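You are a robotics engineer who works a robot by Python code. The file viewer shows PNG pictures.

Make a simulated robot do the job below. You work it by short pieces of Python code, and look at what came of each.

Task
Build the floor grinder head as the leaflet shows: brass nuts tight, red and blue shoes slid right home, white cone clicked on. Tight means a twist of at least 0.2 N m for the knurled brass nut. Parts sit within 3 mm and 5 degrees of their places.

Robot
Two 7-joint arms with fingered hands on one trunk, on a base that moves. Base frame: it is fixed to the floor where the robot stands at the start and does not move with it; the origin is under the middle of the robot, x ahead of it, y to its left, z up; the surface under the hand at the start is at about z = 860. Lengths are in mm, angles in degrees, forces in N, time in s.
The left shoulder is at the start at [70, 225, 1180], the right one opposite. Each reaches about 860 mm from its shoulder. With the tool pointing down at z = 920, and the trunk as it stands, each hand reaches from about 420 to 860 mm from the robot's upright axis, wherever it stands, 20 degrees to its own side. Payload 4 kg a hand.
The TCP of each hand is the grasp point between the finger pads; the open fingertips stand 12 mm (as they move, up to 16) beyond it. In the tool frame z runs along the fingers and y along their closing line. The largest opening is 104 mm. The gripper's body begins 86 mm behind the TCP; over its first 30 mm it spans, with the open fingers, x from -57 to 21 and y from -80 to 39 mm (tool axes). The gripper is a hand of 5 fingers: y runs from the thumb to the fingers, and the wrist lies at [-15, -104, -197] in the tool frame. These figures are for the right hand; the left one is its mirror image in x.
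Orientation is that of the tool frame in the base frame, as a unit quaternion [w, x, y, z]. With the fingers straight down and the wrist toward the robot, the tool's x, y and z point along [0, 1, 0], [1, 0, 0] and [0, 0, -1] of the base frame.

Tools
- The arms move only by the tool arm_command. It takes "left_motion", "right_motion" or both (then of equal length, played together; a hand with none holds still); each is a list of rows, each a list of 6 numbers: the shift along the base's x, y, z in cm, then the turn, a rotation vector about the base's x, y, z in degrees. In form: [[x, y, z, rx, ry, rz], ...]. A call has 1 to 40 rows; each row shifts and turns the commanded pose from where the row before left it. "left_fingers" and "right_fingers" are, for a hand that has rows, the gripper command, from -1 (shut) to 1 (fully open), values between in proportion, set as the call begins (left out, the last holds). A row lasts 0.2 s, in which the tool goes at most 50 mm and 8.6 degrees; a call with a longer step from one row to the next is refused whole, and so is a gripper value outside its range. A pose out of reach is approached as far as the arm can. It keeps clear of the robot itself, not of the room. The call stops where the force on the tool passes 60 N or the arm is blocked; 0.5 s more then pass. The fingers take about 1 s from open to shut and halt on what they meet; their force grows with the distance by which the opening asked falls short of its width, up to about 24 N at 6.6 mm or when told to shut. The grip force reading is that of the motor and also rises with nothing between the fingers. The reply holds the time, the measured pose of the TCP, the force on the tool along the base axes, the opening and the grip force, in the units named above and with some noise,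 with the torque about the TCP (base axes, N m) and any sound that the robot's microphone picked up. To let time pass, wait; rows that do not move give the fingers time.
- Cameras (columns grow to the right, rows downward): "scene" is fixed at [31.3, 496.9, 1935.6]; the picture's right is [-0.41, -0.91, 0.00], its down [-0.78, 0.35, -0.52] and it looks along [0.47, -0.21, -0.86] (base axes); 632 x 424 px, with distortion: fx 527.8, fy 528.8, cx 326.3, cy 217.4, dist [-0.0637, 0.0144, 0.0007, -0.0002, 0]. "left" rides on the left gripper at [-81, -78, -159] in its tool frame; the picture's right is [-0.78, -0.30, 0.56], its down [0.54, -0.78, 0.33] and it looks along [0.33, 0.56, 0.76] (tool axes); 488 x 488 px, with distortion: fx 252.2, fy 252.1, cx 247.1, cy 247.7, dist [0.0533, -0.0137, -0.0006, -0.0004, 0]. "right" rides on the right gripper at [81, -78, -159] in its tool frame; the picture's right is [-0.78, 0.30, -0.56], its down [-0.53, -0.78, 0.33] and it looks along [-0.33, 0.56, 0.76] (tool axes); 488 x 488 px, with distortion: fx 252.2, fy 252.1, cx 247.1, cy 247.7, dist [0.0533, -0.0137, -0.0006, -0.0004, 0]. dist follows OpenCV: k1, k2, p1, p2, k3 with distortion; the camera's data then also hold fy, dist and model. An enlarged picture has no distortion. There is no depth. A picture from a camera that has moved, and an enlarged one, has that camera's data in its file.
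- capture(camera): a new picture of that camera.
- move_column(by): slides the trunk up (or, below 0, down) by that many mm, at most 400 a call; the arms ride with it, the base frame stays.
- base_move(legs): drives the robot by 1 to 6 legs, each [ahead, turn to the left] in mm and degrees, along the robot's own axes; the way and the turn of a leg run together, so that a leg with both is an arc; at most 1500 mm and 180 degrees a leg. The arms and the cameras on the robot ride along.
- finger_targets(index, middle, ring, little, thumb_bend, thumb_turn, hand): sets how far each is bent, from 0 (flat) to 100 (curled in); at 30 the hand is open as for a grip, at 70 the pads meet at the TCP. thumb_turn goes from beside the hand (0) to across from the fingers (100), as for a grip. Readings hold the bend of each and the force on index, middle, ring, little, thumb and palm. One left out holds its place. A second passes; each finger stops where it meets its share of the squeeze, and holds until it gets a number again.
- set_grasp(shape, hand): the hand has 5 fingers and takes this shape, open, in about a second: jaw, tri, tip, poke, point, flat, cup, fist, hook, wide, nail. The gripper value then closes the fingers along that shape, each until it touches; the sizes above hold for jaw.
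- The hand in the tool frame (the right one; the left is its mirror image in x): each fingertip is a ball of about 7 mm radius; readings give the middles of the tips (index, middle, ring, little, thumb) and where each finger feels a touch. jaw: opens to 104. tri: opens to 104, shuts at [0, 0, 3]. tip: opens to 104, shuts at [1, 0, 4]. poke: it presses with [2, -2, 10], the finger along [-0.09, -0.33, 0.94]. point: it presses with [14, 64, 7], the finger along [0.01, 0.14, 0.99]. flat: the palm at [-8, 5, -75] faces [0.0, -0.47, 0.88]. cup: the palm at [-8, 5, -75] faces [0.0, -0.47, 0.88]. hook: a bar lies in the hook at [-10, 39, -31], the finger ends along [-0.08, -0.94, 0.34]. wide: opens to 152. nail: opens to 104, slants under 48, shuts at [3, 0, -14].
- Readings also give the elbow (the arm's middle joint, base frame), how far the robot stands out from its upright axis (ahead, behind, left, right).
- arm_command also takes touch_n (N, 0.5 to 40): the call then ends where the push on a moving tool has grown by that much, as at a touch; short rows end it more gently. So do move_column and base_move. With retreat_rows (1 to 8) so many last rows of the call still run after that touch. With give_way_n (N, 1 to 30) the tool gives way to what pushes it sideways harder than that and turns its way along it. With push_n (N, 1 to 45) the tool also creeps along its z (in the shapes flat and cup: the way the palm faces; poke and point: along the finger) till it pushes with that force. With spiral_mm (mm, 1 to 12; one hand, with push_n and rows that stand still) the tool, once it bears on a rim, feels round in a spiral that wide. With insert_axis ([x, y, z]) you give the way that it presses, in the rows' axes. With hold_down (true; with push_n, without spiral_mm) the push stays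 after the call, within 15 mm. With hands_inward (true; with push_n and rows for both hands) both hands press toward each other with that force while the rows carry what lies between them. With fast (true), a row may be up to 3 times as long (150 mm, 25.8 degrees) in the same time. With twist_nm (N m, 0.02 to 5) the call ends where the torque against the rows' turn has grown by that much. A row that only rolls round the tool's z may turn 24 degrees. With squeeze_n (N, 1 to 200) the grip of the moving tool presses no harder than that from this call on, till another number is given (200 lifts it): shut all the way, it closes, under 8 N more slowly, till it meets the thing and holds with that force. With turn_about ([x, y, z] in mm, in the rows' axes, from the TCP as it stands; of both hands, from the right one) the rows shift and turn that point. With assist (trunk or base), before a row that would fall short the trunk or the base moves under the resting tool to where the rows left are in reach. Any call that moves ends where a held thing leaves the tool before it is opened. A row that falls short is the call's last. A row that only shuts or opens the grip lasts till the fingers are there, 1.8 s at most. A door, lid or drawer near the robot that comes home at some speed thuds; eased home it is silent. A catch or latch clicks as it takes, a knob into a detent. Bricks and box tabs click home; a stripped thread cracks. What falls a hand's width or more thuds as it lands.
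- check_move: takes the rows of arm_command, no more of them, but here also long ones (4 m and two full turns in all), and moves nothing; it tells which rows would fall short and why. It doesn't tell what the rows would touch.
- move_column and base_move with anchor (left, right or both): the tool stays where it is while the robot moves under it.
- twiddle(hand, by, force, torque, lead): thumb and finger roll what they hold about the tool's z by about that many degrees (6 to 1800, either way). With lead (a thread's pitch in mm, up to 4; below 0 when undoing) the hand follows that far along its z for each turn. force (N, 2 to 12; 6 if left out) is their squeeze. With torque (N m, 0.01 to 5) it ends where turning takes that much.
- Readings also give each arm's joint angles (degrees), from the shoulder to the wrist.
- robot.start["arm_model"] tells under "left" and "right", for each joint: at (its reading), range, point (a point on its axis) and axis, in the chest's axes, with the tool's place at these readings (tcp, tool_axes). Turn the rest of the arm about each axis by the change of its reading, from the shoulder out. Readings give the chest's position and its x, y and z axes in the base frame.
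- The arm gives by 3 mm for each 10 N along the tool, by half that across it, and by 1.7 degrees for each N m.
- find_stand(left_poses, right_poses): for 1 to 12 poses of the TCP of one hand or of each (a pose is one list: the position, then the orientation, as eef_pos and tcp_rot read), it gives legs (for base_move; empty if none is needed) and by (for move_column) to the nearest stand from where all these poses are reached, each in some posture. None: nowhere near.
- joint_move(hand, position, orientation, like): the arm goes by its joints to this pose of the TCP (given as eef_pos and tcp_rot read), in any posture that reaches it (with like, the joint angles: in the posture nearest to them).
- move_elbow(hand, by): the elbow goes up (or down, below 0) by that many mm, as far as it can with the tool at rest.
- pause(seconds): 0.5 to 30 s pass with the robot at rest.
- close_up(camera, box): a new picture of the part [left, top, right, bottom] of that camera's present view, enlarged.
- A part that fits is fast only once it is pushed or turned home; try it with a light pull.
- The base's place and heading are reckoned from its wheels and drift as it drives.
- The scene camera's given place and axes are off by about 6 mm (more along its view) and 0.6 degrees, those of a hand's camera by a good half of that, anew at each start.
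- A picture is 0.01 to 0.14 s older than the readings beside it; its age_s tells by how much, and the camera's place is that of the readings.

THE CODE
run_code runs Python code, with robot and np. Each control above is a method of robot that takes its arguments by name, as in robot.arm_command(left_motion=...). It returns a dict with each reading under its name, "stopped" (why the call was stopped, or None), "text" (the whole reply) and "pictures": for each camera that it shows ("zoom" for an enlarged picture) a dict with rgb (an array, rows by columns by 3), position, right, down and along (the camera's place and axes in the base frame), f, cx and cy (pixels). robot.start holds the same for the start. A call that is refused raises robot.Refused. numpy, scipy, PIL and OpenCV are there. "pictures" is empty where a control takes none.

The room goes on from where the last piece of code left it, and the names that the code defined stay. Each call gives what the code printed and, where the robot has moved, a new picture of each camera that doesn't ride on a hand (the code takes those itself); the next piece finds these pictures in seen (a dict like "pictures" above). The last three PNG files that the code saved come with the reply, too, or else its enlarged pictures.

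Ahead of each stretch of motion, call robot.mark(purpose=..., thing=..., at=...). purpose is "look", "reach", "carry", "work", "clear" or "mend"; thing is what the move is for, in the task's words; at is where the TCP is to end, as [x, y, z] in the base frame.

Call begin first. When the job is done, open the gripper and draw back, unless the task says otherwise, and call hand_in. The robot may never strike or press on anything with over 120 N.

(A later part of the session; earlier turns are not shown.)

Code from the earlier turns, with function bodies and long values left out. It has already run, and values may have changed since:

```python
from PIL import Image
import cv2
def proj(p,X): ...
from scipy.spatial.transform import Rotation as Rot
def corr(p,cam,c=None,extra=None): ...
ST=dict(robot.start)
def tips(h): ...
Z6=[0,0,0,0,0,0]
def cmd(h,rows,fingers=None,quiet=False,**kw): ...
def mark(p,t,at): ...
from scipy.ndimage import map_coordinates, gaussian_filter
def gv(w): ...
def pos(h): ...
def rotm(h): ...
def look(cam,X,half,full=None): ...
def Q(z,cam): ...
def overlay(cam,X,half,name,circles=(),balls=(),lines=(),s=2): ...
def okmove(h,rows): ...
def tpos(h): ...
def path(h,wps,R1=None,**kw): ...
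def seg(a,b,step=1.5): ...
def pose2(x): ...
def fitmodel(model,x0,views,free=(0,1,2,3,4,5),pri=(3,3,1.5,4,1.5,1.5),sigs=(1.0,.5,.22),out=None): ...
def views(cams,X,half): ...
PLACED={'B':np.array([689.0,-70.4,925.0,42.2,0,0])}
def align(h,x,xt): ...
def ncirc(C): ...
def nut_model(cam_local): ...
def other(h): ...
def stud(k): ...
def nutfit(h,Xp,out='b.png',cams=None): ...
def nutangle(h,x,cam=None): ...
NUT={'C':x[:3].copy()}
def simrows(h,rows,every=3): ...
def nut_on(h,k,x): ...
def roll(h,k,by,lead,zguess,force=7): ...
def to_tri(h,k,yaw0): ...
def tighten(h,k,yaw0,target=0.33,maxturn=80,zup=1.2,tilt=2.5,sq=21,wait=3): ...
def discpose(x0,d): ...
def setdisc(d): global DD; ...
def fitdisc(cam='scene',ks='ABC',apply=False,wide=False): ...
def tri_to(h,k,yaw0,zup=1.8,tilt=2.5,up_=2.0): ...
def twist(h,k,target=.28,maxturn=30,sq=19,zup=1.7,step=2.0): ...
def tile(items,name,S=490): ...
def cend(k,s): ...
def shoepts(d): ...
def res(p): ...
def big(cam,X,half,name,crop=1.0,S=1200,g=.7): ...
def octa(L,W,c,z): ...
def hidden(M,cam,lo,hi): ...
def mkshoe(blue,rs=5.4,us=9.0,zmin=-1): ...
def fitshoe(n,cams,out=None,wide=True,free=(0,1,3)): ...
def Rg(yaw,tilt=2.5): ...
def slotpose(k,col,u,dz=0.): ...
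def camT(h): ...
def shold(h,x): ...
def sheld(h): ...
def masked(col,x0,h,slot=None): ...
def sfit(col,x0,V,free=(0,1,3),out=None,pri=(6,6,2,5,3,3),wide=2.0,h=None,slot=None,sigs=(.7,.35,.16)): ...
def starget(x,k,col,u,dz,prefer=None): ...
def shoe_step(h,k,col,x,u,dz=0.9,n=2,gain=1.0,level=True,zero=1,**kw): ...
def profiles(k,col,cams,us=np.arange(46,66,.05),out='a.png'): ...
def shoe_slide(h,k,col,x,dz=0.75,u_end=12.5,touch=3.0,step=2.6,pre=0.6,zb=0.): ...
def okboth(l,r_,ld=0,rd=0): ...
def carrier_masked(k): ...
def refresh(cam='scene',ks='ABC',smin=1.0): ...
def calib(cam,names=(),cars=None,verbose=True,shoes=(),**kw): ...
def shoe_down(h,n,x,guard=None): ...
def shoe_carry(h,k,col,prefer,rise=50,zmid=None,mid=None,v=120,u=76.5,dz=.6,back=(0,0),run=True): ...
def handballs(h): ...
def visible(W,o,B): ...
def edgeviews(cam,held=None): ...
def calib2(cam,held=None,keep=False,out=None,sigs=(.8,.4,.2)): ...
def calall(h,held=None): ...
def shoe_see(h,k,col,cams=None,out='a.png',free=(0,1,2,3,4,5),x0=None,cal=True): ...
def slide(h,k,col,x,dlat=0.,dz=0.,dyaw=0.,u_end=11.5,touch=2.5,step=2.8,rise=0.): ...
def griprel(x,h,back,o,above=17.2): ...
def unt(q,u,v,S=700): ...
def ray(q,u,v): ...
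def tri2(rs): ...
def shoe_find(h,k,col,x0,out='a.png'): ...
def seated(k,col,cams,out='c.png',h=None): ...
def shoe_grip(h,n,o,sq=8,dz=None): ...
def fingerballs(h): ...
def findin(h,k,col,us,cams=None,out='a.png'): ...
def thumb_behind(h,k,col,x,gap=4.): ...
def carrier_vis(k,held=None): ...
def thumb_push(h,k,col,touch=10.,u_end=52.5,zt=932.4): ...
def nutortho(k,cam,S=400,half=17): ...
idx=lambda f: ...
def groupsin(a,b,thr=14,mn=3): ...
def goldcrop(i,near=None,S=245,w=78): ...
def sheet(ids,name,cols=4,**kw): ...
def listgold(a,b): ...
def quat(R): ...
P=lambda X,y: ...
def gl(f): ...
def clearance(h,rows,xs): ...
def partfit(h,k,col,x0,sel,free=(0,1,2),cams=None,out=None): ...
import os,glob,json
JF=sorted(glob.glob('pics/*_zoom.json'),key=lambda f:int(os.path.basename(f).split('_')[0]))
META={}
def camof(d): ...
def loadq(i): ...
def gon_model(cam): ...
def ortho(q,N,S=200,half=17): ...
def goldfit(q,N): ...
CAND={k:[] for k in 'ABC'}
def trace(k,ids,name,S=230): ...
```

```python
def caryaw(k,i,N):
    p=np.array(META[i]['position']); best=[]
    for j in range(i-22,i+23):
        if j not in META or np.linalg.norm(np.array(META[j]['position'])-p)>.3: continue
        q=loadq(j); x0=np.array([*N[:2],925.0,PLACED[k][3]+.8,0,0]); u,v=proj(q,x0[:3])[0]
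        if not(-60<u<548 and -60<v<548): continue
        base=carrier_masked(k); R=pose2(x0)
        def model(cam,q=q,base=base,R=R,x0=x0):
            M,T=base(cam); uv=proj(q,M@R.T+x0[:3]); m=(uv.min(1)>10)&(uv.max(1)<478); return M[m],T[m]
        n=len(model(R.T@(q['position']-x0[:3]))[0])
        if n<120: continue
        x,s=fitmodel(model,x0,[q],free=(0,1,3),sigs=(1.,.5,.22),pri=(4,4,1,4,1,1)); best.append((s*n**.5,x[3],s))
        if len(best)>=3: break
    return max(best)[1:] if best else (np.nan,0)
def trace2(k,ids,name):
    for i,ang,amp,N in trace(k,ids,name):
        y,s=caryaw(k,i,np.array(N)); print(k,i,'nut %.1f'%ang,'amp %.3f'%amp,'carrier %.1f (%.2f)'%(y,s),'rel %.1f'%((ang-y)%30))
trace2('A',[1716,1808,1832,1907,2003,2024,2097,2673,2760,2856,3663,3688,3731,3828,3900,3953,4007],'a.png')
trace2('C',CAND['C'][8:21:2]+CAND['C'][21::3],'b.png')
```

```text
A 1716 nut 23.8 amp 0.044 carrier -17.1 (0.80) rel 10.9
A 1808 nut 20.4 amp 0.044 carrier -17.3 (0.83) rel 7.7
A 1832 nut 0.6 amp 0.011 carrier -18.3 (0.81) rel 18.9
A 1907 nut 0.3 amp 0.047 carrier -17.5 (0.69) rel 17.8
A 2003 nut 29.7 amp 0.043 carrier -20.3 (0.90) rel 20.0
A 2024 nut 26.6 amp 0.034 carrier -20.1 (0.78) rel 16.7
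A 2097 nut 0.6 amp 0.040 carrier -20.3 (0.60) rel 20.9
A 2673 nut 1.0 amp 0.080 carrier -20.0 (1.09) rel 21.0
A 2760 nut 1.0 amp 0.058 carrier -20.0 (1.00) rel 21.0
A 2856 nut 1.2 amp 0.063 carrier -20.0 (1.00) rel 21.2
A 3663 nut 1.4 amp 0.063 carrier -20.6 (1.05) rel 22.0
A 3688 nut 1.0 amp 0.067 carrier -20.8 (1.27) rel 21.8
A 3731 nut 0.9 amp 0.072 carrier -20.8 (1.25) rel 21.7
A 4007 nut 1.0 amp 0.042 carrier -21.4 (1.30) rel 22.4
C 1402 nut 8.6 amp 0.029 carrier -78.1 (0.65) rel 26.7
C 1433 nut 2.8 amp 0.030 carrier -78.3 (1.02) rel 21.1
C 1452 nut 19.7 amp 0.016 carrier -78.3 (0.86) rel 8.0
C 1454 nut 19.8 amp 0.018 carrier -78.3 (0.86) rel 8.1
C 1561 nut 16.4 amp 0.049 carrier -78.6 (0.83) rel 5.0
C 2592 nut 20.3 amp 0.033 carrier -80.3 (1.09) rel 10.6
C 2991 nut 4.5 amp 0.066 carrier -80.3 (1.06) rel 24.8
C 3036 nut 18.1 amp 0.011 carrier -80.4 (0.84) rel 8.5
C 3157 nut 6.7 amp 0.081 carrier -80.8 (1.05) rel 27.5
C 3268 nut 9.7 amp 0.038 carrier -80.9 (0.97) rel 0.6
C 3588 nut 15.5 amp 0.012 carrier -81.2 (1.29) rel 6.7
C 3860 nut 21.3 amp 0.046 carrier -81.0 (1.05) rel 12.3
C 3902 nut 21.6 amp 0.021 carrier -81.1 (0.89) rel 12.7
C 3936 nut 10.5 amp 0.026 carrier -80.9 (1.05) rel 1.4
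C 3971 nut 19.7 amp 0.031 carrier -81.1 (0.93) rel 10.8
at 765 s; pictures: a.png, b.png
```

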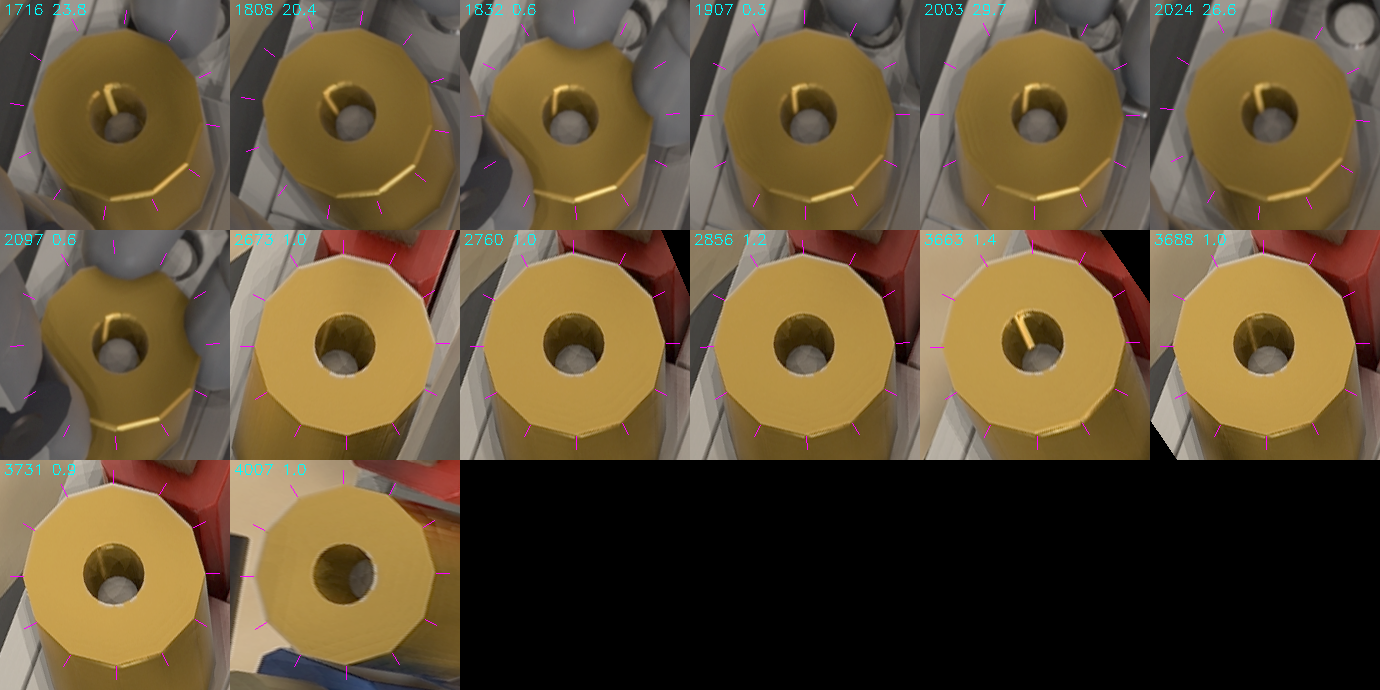

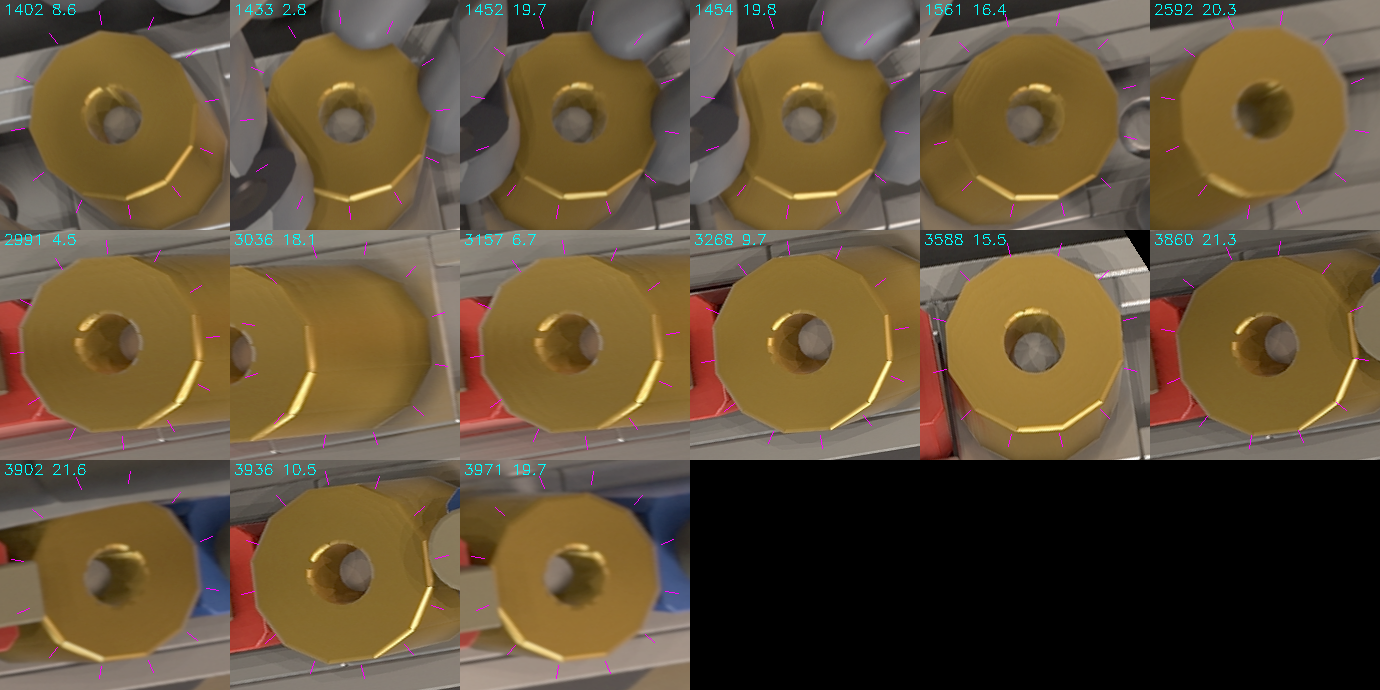

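```python
def ortho3(q,N,S=340,half=17):
    g=(np.arange(S)+.5)/S*2*half-half; W=N+np.stack(np.broadcast_arrays(-g[:,None],-g[None,:],0),-1); uv=proj(q,W.reshape(-1,3))
    return np.stack([map_coordinates(q['rgb'][...,j].astype(float),[uv[:,1],uv[:,0]],order=3) for j in range(3)],-1).reshape(S,S,3).clip(0,255)
def flats(im,half=17):
    S=im.shape[0]; f=np.sqrt(im+5); g=(np.arange(S)+.5)/S*2*half-half; X,Y=np.broadcast_arrays(-g[:,None],-g[None,:]); rr=np.hypot(X,Y); th=np.arctan2(Y,X)
    gx=-gaussian_filter(f,(2,2,0),order=(1,0,0)); gy=-gaussian_filter(f,(2,2,0),order=(0,1,0))
    J=((gx+1j*gy)**2).sum(2); J=gaussian_filter(J.real,3.5)+1j*gaussian_filter(J.imag,3.5); ph=np.angle(J)/2; m=np.abs(J)**.5
    d=np.abs((ph-th+np.pi/2)%np.pi-np.pi/2); k=(rr>11.7)&(rr<13.6)&(d<np.radians(19)); w=np.minimum(m,np.percentile(m[k],85))**2*k
    a=np.angle((w*np.exp(12j*ph)).sum())/12
    for i in range(6):
        e=(ph-a+np.pi/12)%(np.pi/6)-np.pi/12; ww=w*np.exp(-(e/np.radians(5))**2); a+=(ww*e).sum()/ww.sum()
    return (np.degrees(a)+15)%30, abs((w*np.exp(12j*ph)).sum())/w.sum()
def trace3(k,ids,name):
    T=[]
    for i in ids:
        q=loadq(i); N,s=goldfit(q,np.array([*PLACED[k][:2],936.85])); im=ortho3(q,N); S=im.shape[0]
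        hsv=cv2.cvtColor(im.astype(np.uint8),cv2.COLOR_RGB2HSV); g=(np.arange(S)+.5)/S*34-17; rr=np.hypot(g[:,None],g[None,:])
        if ((hsv[...,0]>12)&(hsv[...,0]<32)&(hsv[...,1]>100))[(rr>6)&(rr<12)].mean()<.75: continue
        ang,c=flats(im); y,s=caryaw(k,i,N); print(k,i,'nut %.1f (%.2f)'%(ang,c),'carrier %.1f'%y,'rel %.1f'%((ang-y)%30))
        im=cv2.resize((255*(im/255.)**.7).astype(np.uint8),(230,230),interpolation=cv2.INTER_AREA); S=230
        for a in np.radians(ang+30*np.arange(12)):
            p=lambda r_:(int((-r_*np.sin(a)+17)/34*S),int((-r_*np.cos(a)+17)/34*S)); cv2.line(im,p(13.6),p(15.5),(255,0,255),1)
        cv2.putText(im,'%d %.1f'%(i,ang),(3,14),0,.5,(0,255,255),1); T.append(im)
    while len(T)%6: T.append(np.zeros_like(T[0]))
    Image.fromarray(np.vstack([np.hstack(T[j:j+6]) for j in range(0,len(T),6)])).save(name)
trace3('C',[1402,1433,1452,1504,1525,1527,1561,1582,1584,2592,2632,2709,2815,2894,2991,3090,3234,3268,3329,3588,3665,3729,3771,3803,3860,3936,3986],'b.png')
trace3('A',[1716,1808,1832,1907,2003,2024,2097,2673,2856,3266,3663,3731,3828,4007],'a.png')
```

```text
C 1402 nut 8.9 (0.62) carrier -78.2 rel 27.1
C 1433 nut 2.0 (0.60) carrier -78.3 rel 20.4
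C 1452 nut 19.1 (0.52) carrier -78.3 rel 7.4
C 1504 nut 19.0 (0.63) carrier -78.5 rel 7.6
C 1561 nut 15.7 (0.66) carrier -78.6 rel 4.3
C 1582 nut 14.3 (0.40) carrier -78.6 rel 2.9
C 2592 nut 18.4 (0.46) carrier -80.3 rel 8.7
C 2894 nut 19.3 (0.64) carrier -80.3 rel 9.6
C 2991 nut 19.5 (0.64) carrier -80.3 rel 9.8
C 3090 nut 22.4 (0.53) carrier -80.8 rel 13.1
C 3234 nut 19.6 (0.79) carrier -80.5 rel 10.1
C 3268 nut 19.0 (0.76) carrier -80.9 rel 9.9
C 3329 nut 19.2 (0.77) carrier -80.4 rel 9.6
C 3588 nut 19.2 (0.72) carrier -81.2 rel 10.4
C 3665 nut 19.1 (0.74) carrier -80.5 rel 9.7
C 3729 nut 21.5 (0.76) carrier -81.1 rel 12.6
C 3803 nut 22.0 (0.73) carrier -80.9 rel 12.9
C 3860 nut 21.8 (0.75) carrier -80.9 rel 12.8
C 3936 nut 22.0 (0.74) carrier -80.9 rel 12.9
C 3986 nut 21.9 (0.72) carrier -81.0 rel 12.8
A 1716 nut 25.7 (0.72) carrier -17.1 rel 12.7
A 1808 nut 21.8 (0.58) carrier -17.3 rel 9.1
A 1832 nut 3.6 (0.44) carrier -18.3 rel 21.9
A 1907 nut 2.8 (0.53) carrier -17.5 rel 20.3
A 2003 nut 29.1 (0.53) carrier -20.3 rel 19.4
A 2024 nut 27.8 (0.66) carrier -20.2 rel 18.0
A 2097 nut 28.7 (0.50) carrier -20.3 rel 19.0
A 2673 nut 1.0 (0.79) carrier -20.0 rel 21.0
A 2856 nut 0.8 (0.66) carrier -20.0 rel 20.8
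A 3266 nut 1.9 (0.65) carrier -21.1 rel 23.0
A 3663 nut 1.5 (0.74) carrier -20.6 rel 22.1
A 3731 nut 1.0 (0.73) carrier -20.8 rel 21.8
A 4007 nut 0.8 (0.80) carrier -21.4 rel 22.2
at 765 s; pictures: b.png, a.png
```

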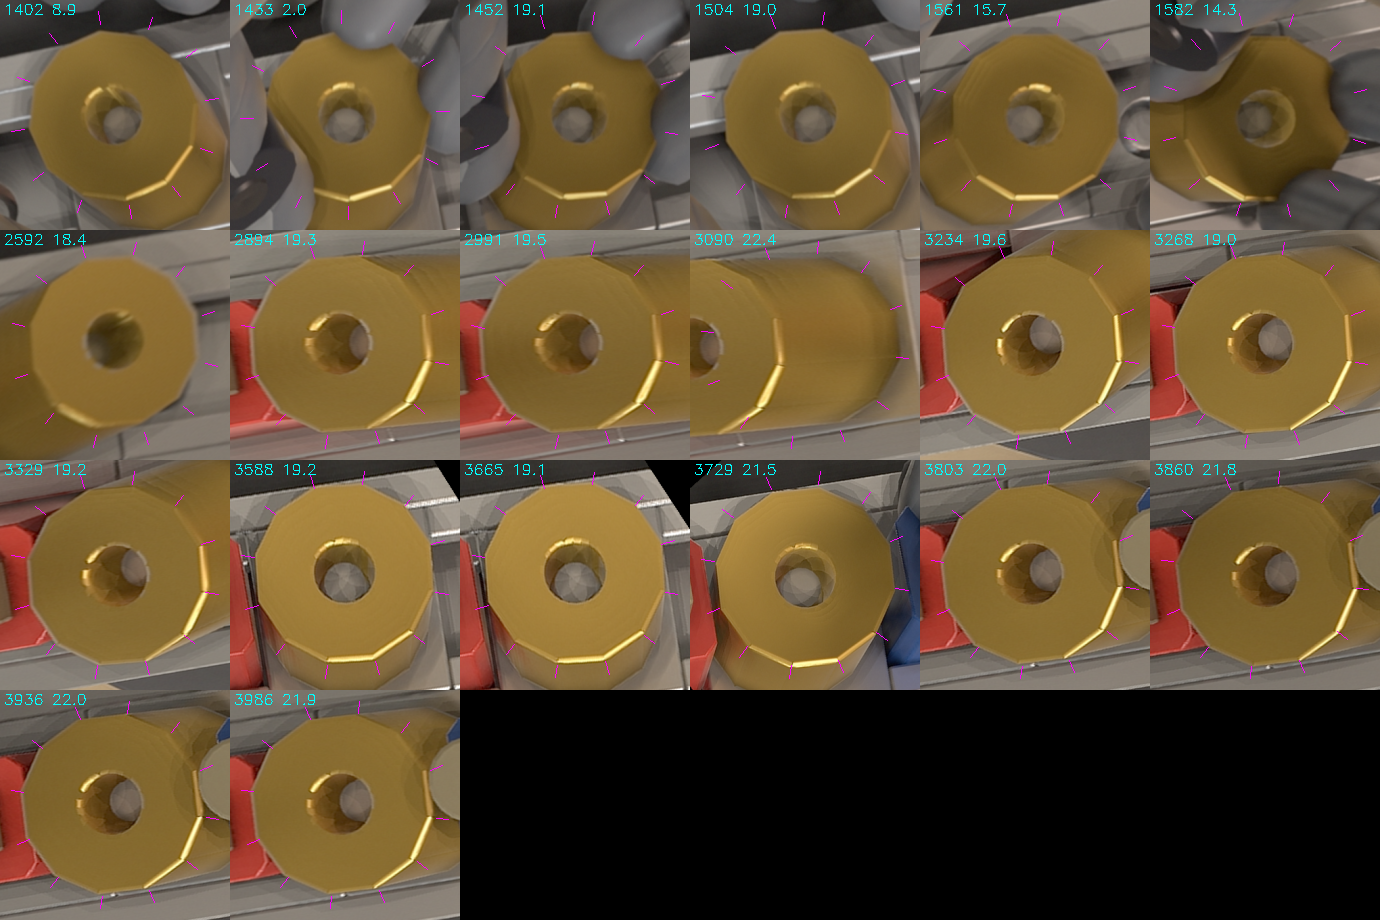

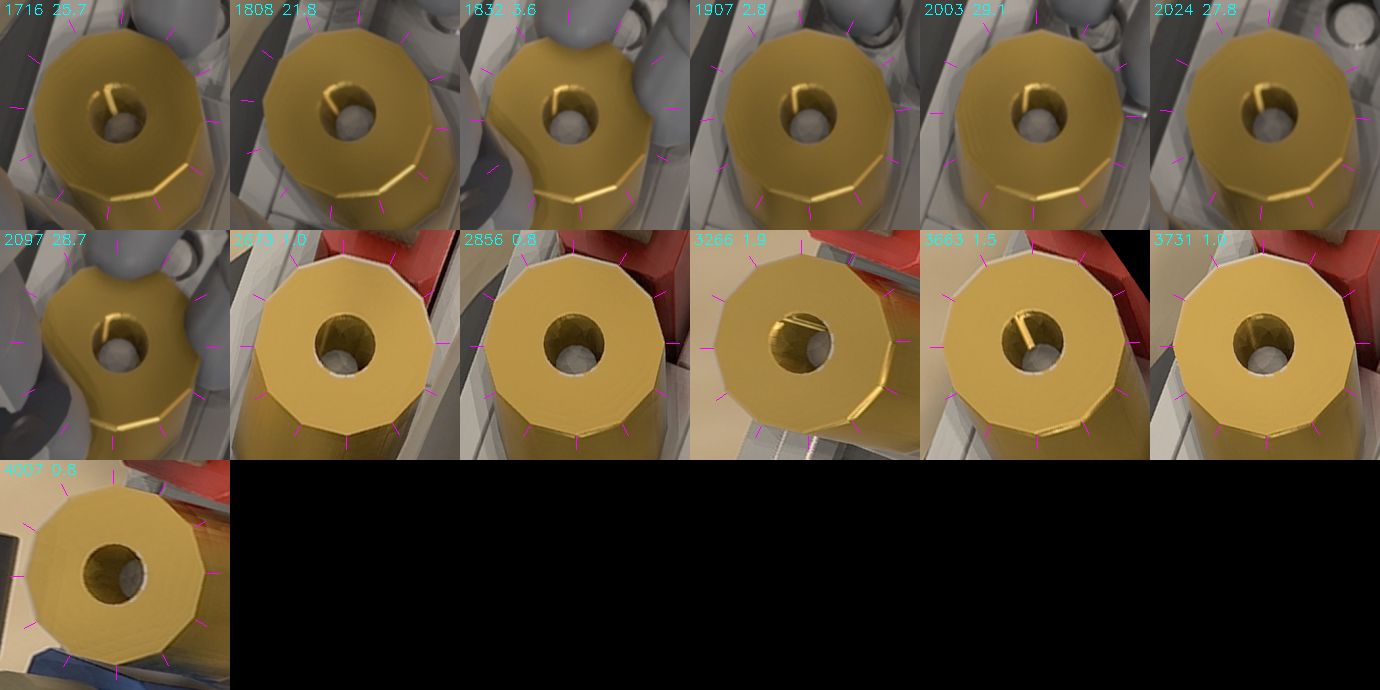

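```python
ids=[1917,1955,2177,2200,2235,2289,2308,2627,2758,2854,2933,3123,3231,3252,3270,3288,3319,3343,3487,3503,3800,3864,3933,3983]
ids=sorted(set(ids+[i for i in range(3236,3300) if i in META and META[i]['position'][2]<1800 and META[i]['f']>1400 and abs(np.array(proj(META[i],NUT['B'])[0])-244).max()<60]))
trace3('B',ids,'a.png')
```

```text
B 2235 nut 5.7 (0.68) carrier 39.7 rel 25.9
B 2289 nut 25.6 (0.61) carrier 39.5 rel 16.1
B 2308 nut 21.1 (0.41) carrier 38.7 rel 12.4
B 3231 nut 9.8 (0.78) carrier 38.9 rel 0.9
B 3238 nut 9.9 (0.78) carrier 38.8 rel 1.1
B 3252 nut 9.9 (0.82) carrier 38.7 rel 1.1
B 3270 nut 20.7 (0.57) carrier 38.3 rel 12.4
B 3272 nut 20.8 (0.56) carrier 38.3 rel 12.5
B 3288 nut 21.3 (0.64) carrier 38.9 rel 12.4
B 3319 nut 20.9 (0.72) carrier 38.6 rel 12.4
B 3343 nut 21.2 (0.72) carrier 38.9 rel 12.3
B 3487 nut 21.2 (0.55) carrier 38.4 rel 12.8
B 3503 nut 20.5 (0.67) carrier 38.4 rel 12.1
B 3800 nut 20.3 (0.72) carrier 38.1 rel 12.3
B 3864 nut 20.2 (0.76) carrier 38.0 rel 12.1
B 3933 nut 20.3 (0.75) carrier 38.0 rel 12.2
B 3983 nut 20.2 (0.75) carrier 38.1 rel 12.1
at 765 s; pictures: a.png
```

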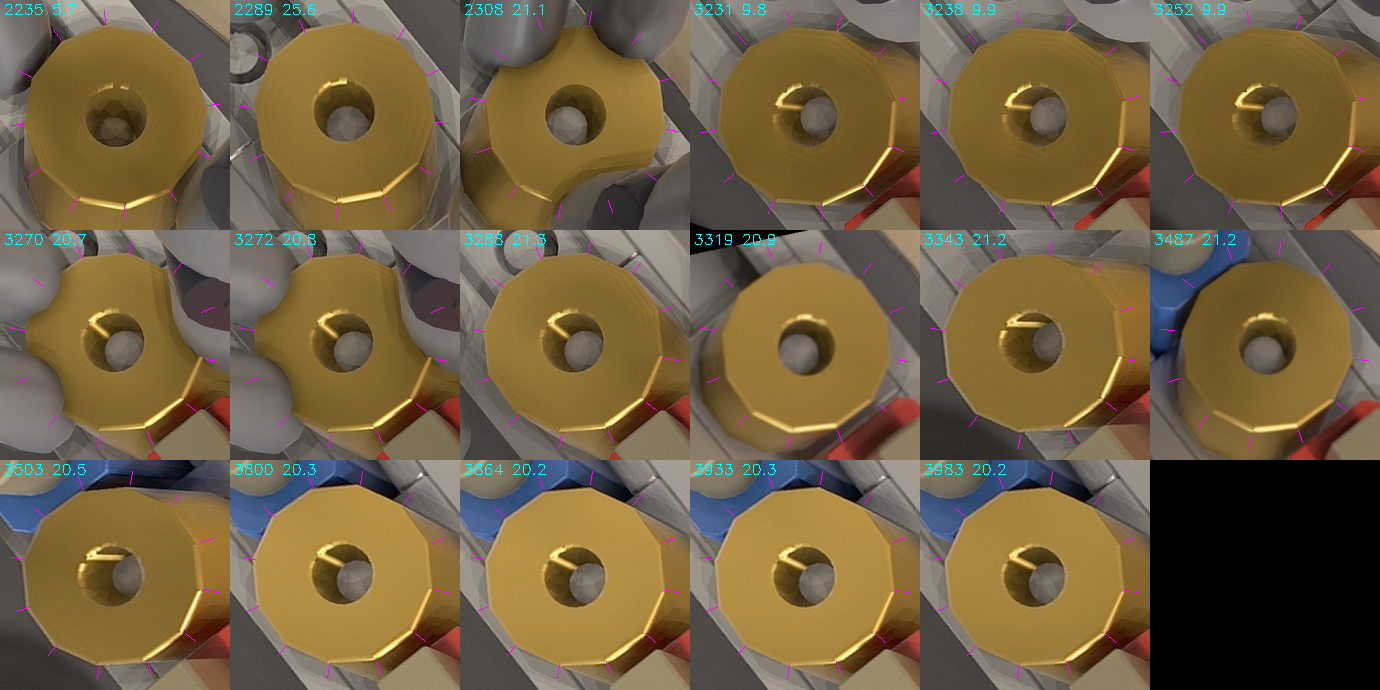

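```python
def nutpos(k,cams):
    N=np.array([*PLACED[k][:2],936.85]); x,s=fitmodel(nut_model,np.array([*N,0,0,0]),views(cams,N,20),free=(0,1),pri=(3,3,2,1,4,4)); return x[:3]
def nutnow(k,cam,ref=None):
    q=Q(look(cam,NUT[k],20),cam); N,s=goldfit(q,NUT[k]); im=ortho3(q,N); a,c=flats(im); print(k,cam,'nut %.1f (%.2f)'%(a,c),'rel %.1f'%((a-PLACED[k][3])%30)); return (255*(im/255.)**.7).astype(np.uint8)
for k in 'ABC': NUT[k]=nutpos(k,['scene','right']); print(k,NUT[k].round(2),PLACED[k].round(2))
for k in 'ABC': nutnow(k,'right')
pl=tpos('left'); X=NUT['A']+[0,0,1.9]; yA=PLACED['A'][3]-90+10.5
lrows=path('left',[pl+(X-pl)*.15+[0,0,4],pl+(X-pl)*.85+[0,0,4],X],Rg(yA),v=35,rfrac=(.3,1)); okmove('left',lrows); print(len(lrows),yA)
pr=tpos('right'); XC=NUT['C']+[0,0,13]; yC=PLACED['C'][3]+90+10.5
rrows=path('right',[(pr+XC)/2+[0,-15,20],XC+[0,-3,12],XC],Rg(yC),v=95,rfrac=(0,.85))
try: okboth(lrows,rrows); print('both ok')
except Exception as e: print(e)
```

```text
A [666.54  40.91 936.85] [666.57  40.15 925.14 -20.88   0.     0.  ]
B [683.81 -72.48 936.85] [683.35 -73.32 924.87  37.84   0.     0.  ]
C [576.55 -30.88 936.85] [576.86 -31.34 925.1  -81.05   0.     0.  ]
A right nut 1.0 (0.74) rel 21.9
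B right nut 20.6 (0.68) rel 12.8
C right nut 22.1 (0.72) rel 13.2
5 -100.38413673795017
both ok
at 765 s; pictures: scene, 4014_zoom.png, 4015_zoom.png, 4016_zoom.png
```

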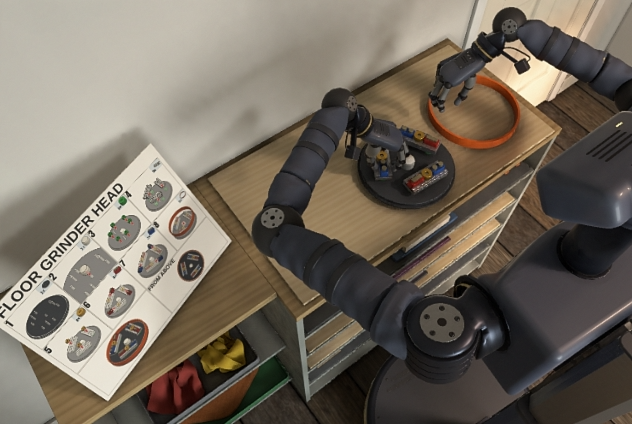

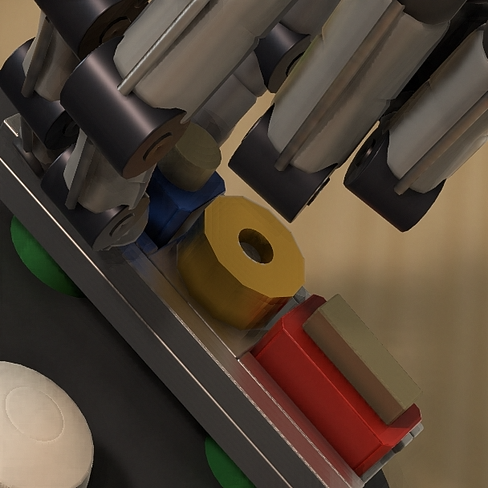

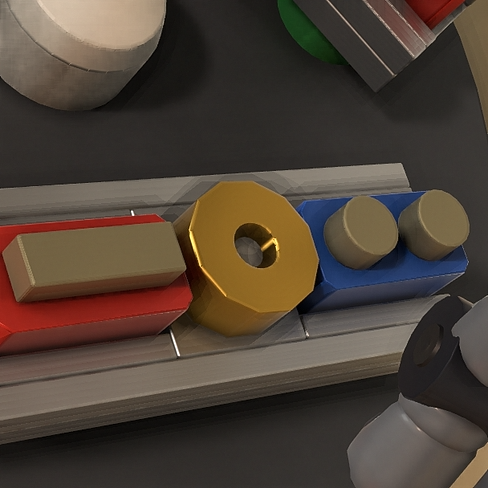

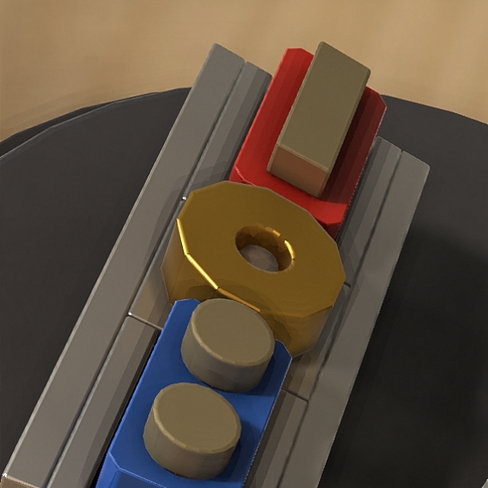

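```python
mark('mend','brass nut',X)
r=cmd('left',lrows+[Z6],gv(37))
calall('left'); N=NUT['A']
xn,s=fitmodel(nut_model,np.array([*N,0,0,0]),views(['left'],N,20),free=(0,1),pri=(3,3,2,1,4,4))
print('nut by left cam',xn[:3].round(2),'off',(X-tpos('left')).round(1),'tool',(rotm('left').T@(xn[:3]-tpos('left'))).round(1))
overlay('left',N,35,'a.png',circles=ncirc(N)); overlay('right',N,35,'b.png',circles=ncirc(N))
print((tips('left')-pos('left')+tpos('left')-N).round(1))
```

```text
t 766.8 stopped None
  left [667.7  42.3 937.8] yaw -100.5 z [-0.003 -0.038] F [0.2, 0.2, 0.4] T [0.03, -0.01, -0.01] w 37.4 ff [0.1, 0.0, 0.0, 0.1, 0.0, 0.0] q [ 81  22 -84  74 114 -68 -60]
  left ex [-0.99  0.01  0.93 -0.16  0.07 -0.1 ] B:48/0.95 A:143/1.28 A:35/0.86 C:147/1.17 C:118/1.08
  right ex [-2.5   0.36  1.72 -0.4   0.02  0.01] B:150/1.36 B:83/1.12 A:68/1.43 A:79/1.12 C:86/1.29 C:116/1.48
nut by left cam [666.32  40.49 936.85] off [ 0.2 -0.9 -0.2] tool [0.2 1.2 2.1]
[[-14.2 -22.1  -1. ]
 [  4.2 -27.2  -1. ]
 [ 26.7   5.4  58.2]
 [ 36.3   5.   63.8]
 [  4.4  27.6  -2. ]]
at 767 s; pictures: scene, a.png, b.png
```

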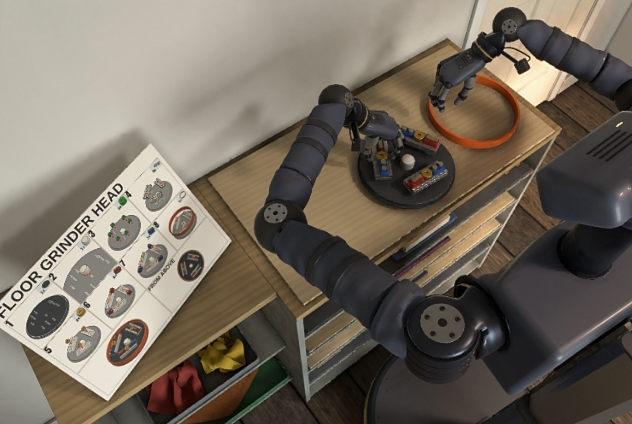

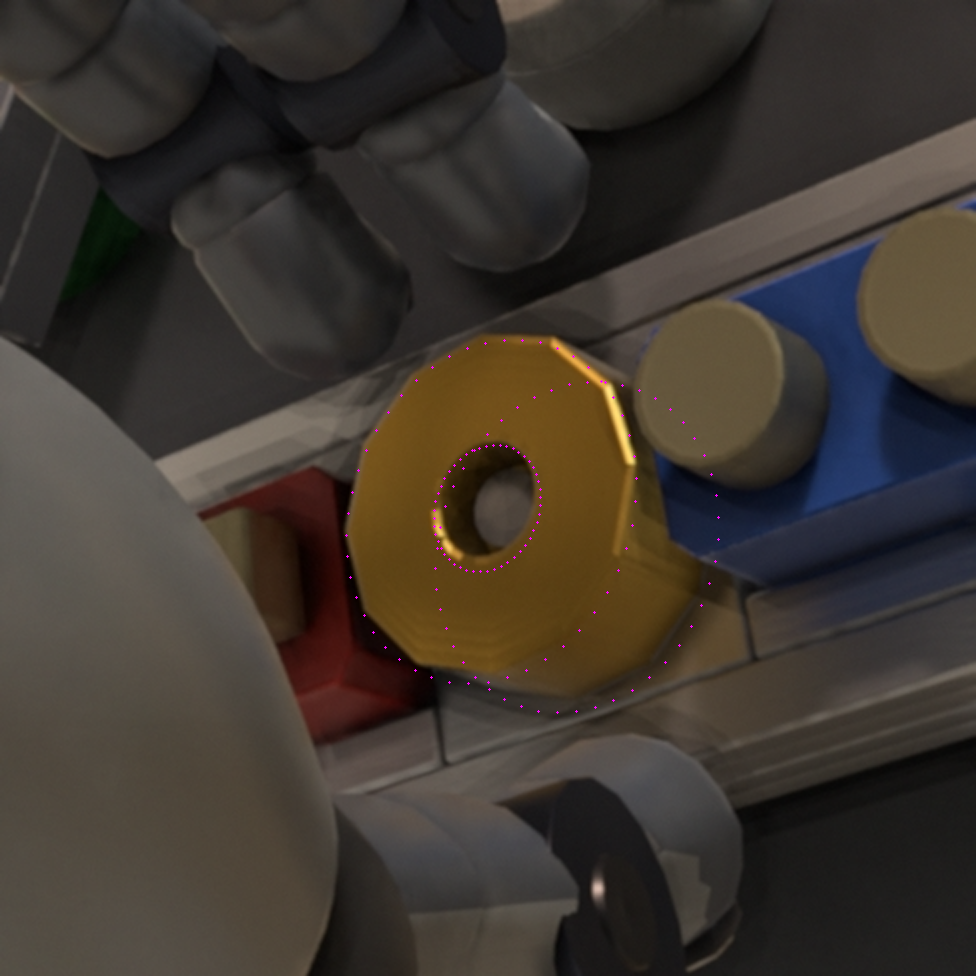

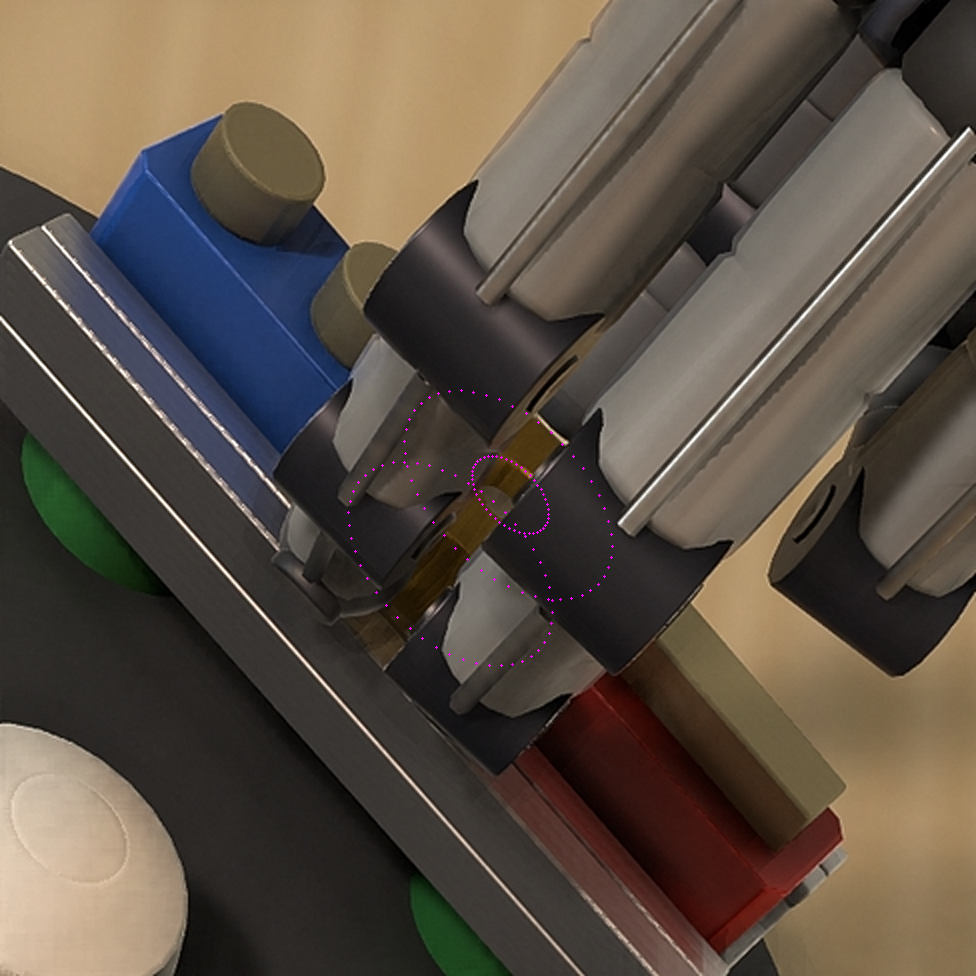

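```python
h='left'; k='A'; mark('mend','brass nut',X)
r=cmd(h,[[0,-.06,0,0,0,0],[0,-.03,0,0,0,0]]+[Z6]*2,-1,squeeze_n=20); T0=np.array(ST[h+'_torque']); F0=np.array(ST[h+'_force'])
if np.linalg.norm(F0)>6: raise Exception('side load')
calall(h); i0=nutnow(k,h); overlay(h,N,30,'b.png',circles=ncirc(N)); print((rotm(h).T@(N-tpos(h))).round(1))
```

```text
t 768.7 stopped None
  left [666.8  41.6 938.8] yaw -100.6 z [-0.002 -0.039] F [-0.9, 0.7, -0.6] T [0.02, 0.05, 0.01] w 18.0 ff [5.5, 5.6, 0.0, 0.1, 11.4, 0.1] q [ 81  22 -84  74 114 -68 -60]
  | left_mean force: [-1.35, -0.21, 0.25]
  | left_touch: [[-6.4, 9.5, 4.2], [8.9, 10.4, 3.3], -, -, [0.1, -13.1, 2.8]]
  | right_mean force: [-0.33, -0.12, 0.01]
  left ex [-0.3  -1.14  0.01  0.01  0.07 -0.08] B:60/1.04 A:139/1.27 C:147/1.19 C:118/1.06
  right ex [-1.88  0.19  1.38 -0.32  0.16  0.04] B:150/1.38 B:83/1.31 A:79/1.46 A:91/1.29 C:86/1.26 C:116/1.48
A left nut 1.8 (0.71) rel 22.7
[ 0.3 -0.7  1.8]
at 769 s; pictures: scene, b.png
```

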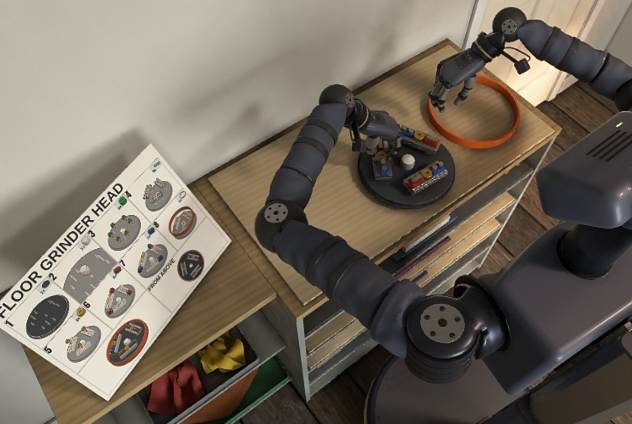

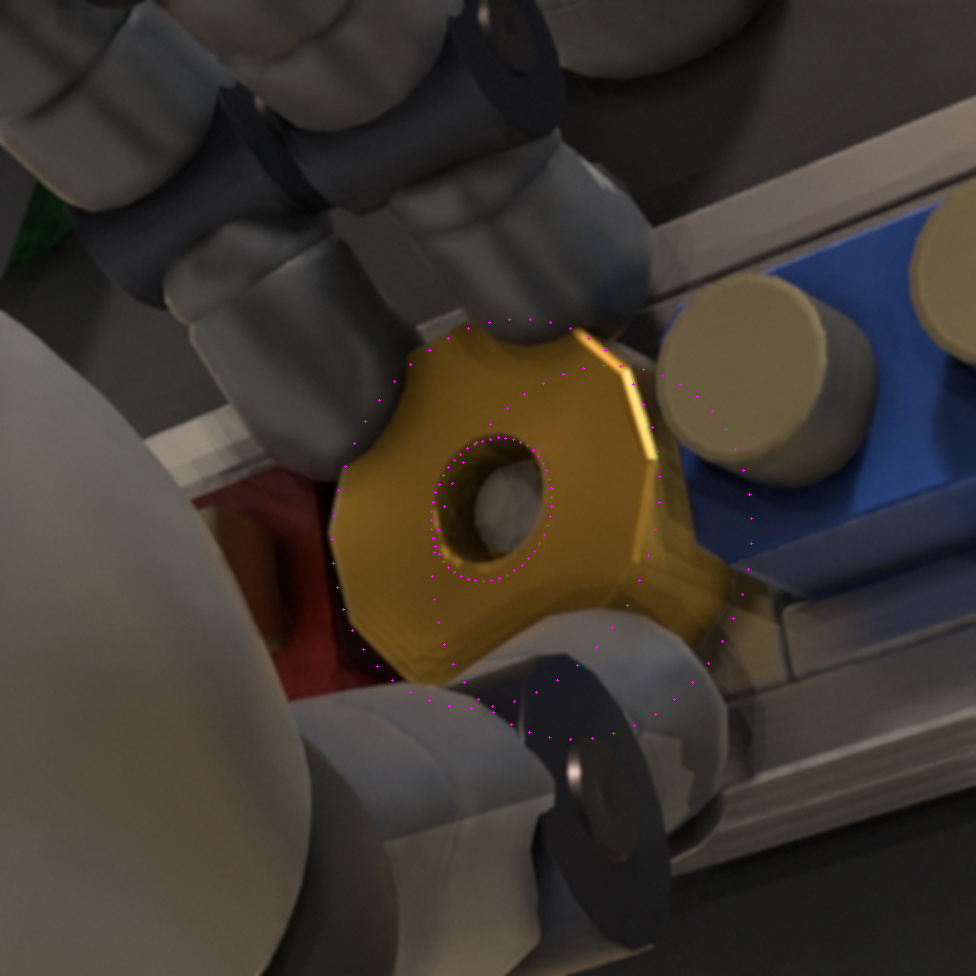

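```python
rows=[[0,0,0,0,0,-2.3]]*10; okmove(h,rows)
r=cmd(h,rows,twist_nm=.33)
calall(h); d=N-tpos(h); T=np.array(ST[h+'_torque']); F=np.array(ST[h+'_force'])
print('tool',(rotm(h).T@d).round(1),'Tz about the nut %.3f'%(T[2]-np.cross(d/1000,F)[2]),'T0',T0)
refresh('scene',ks='BC'); i1=nutnow(k,h); overlay(h,N,30,'a.png',circles=ncirc(N))
```

```text
t 771.1 stopped None
  left [668.4  40.5 940.1] yaw -123.0 z [-0.019 -0.041] F [2.7, -1.5, -0.6] T [-0.02, -0.03, 0.19] w 16.0 ff [9.9, 12.6, 0.0, 0.0, 18.0, 0.1] q [ 81  13 -81  60 118 -86 -83]
  | left_touch: [[-7.3, 12.5, 4.1], [6.0, 9.2, 5.4], -, -, [-2.5, -12.0, 3.5]]
  left ex [-1.11 -1.98 -0.7   0.18  0.07  0.27] A:103/1.31 A:61/0.99 C:150/1.20 C:99/1.01
  right ex [-0.82 -0.55  0.82 -0.35  0.03  0.02] B:150/1.36 B:81/1.14 A:79/1.48 A:92/1.28 C:86/1.34 C:116/1.49
tool [-1.9 -1.   2.1] Tz about the nut 0.193 T0 [0.02 0.05 0.01]
  refresh B scene [-0.18  0.05  0.08] 1.01 
  refresh C scene [-0.11  0.11  0.03] 1.43 
A left nut 2.3 (0.56) rel 23.1
at 771 s; pictures: scene, a.png
```

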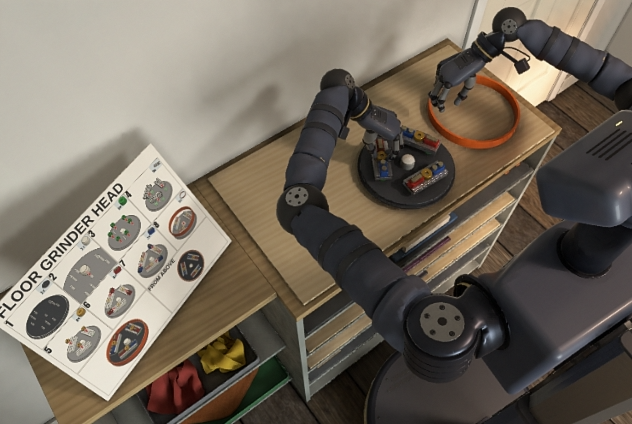

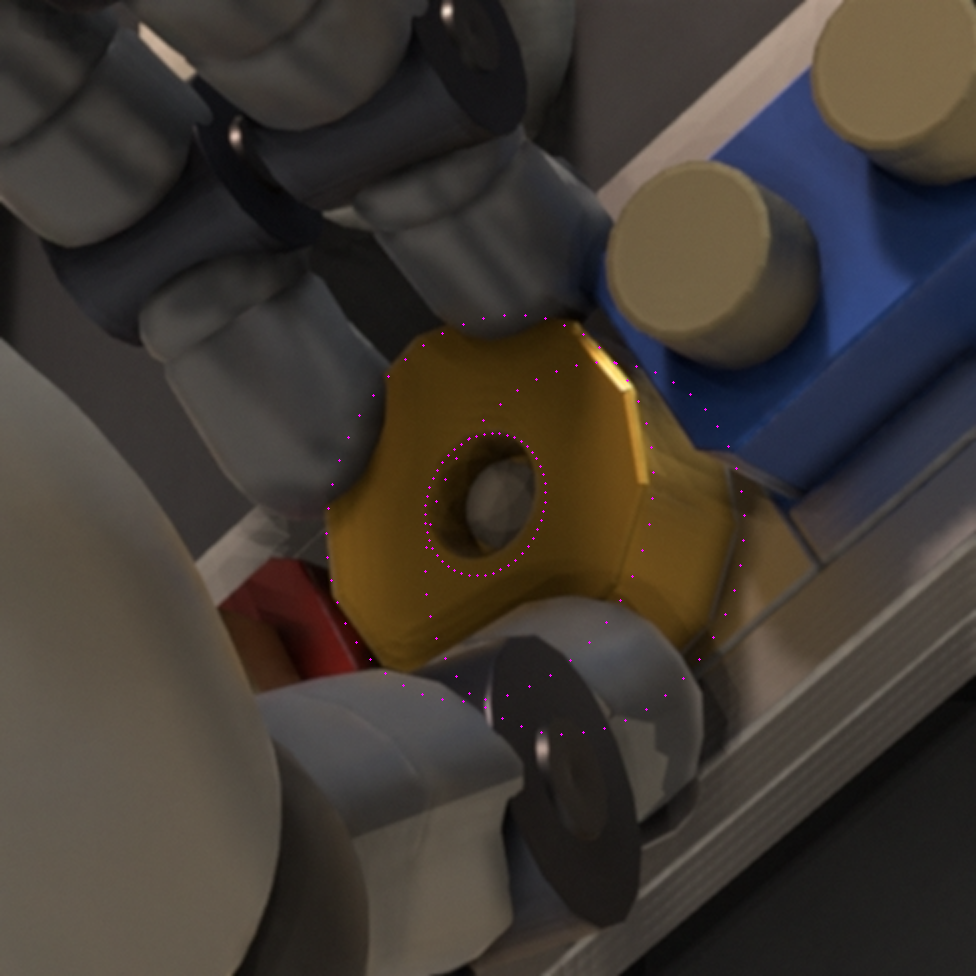

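```python
X=NUT['A']+[0,0,1.4]; d=X-tpos(h); R1=Rg(-102.0); rv=Rot.from_matrix(R1@rotm(h).T).as_rotvec(degrees=True); print(d.round(1),rv.round(1))
rows=[Z6]*2+[[*(d*f/10),*(rv*f)] for f in (.15,.3,.3,.25)]; rows=np.round(rows,4).tolist(); okmove(h,rows)
mark('mend','brass nut',X)
r=cmd(h,rows+[Z6],gv(34))
refresh('scene',ks='BC'); calall(h); N=NUT['A']
xn,s=fitmodel(nut_model,np.array([*N,0,0,0]),views(['left'],N,20),free=(0,1),pri=(3,3,2,1,4,4))
print('nut by left cam',xn[:3].round(2),'off',(X-tpos('left')).round(1),'tool',(rotm('left').T@(xn[:3]-tpos('left'))).round(1))
i1=nutnow(k,h); overlay(h,N,30,'a.png',circles=ncirc(N))
```

```text
[-1.1  1.8 -0.8] [ 0.2  0.3 21. ]
t 774.3 stopped None
  left [666.4  43.8 938.4] yaw -102.6 z [-0.011 -0.037] F [0.4, -0.8, 0.1] T [-0.04, -0.01, -0.01] w 36.1 ff [0.1, 0.0, 0.0, 0.0, 0.0, 0.0] q [ 80  21 -83  73 114 -70 -62]
  refresh B scene [ 0.11 -0.05  0.02] 1.01 
  refresh C scene [ 0.09 -0.08 -0.05] 1.43 
  left ex [-0.93 -0.68  0.32 -0.12  0.01 -0.02] B:46/0.96 A:141/1.25 C:147/1.20 C:118/1.09
  right ex [-1.49 -0.27  2.42 -0.31 -0.09 -0.1 ] B:150/1.39 B:82/1.23 A:69/1.42 A:83/1.13 C:86/1.32 C:116/1.49
nut by left cam [666.37  40.26 936.85] off [ 1.1 -1.9 -0.7] tool [1.5 2.2 2.2]
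A left nut 1.8 (0.68) rel 22.7
at 774 s; pictures: scene, a.png
```

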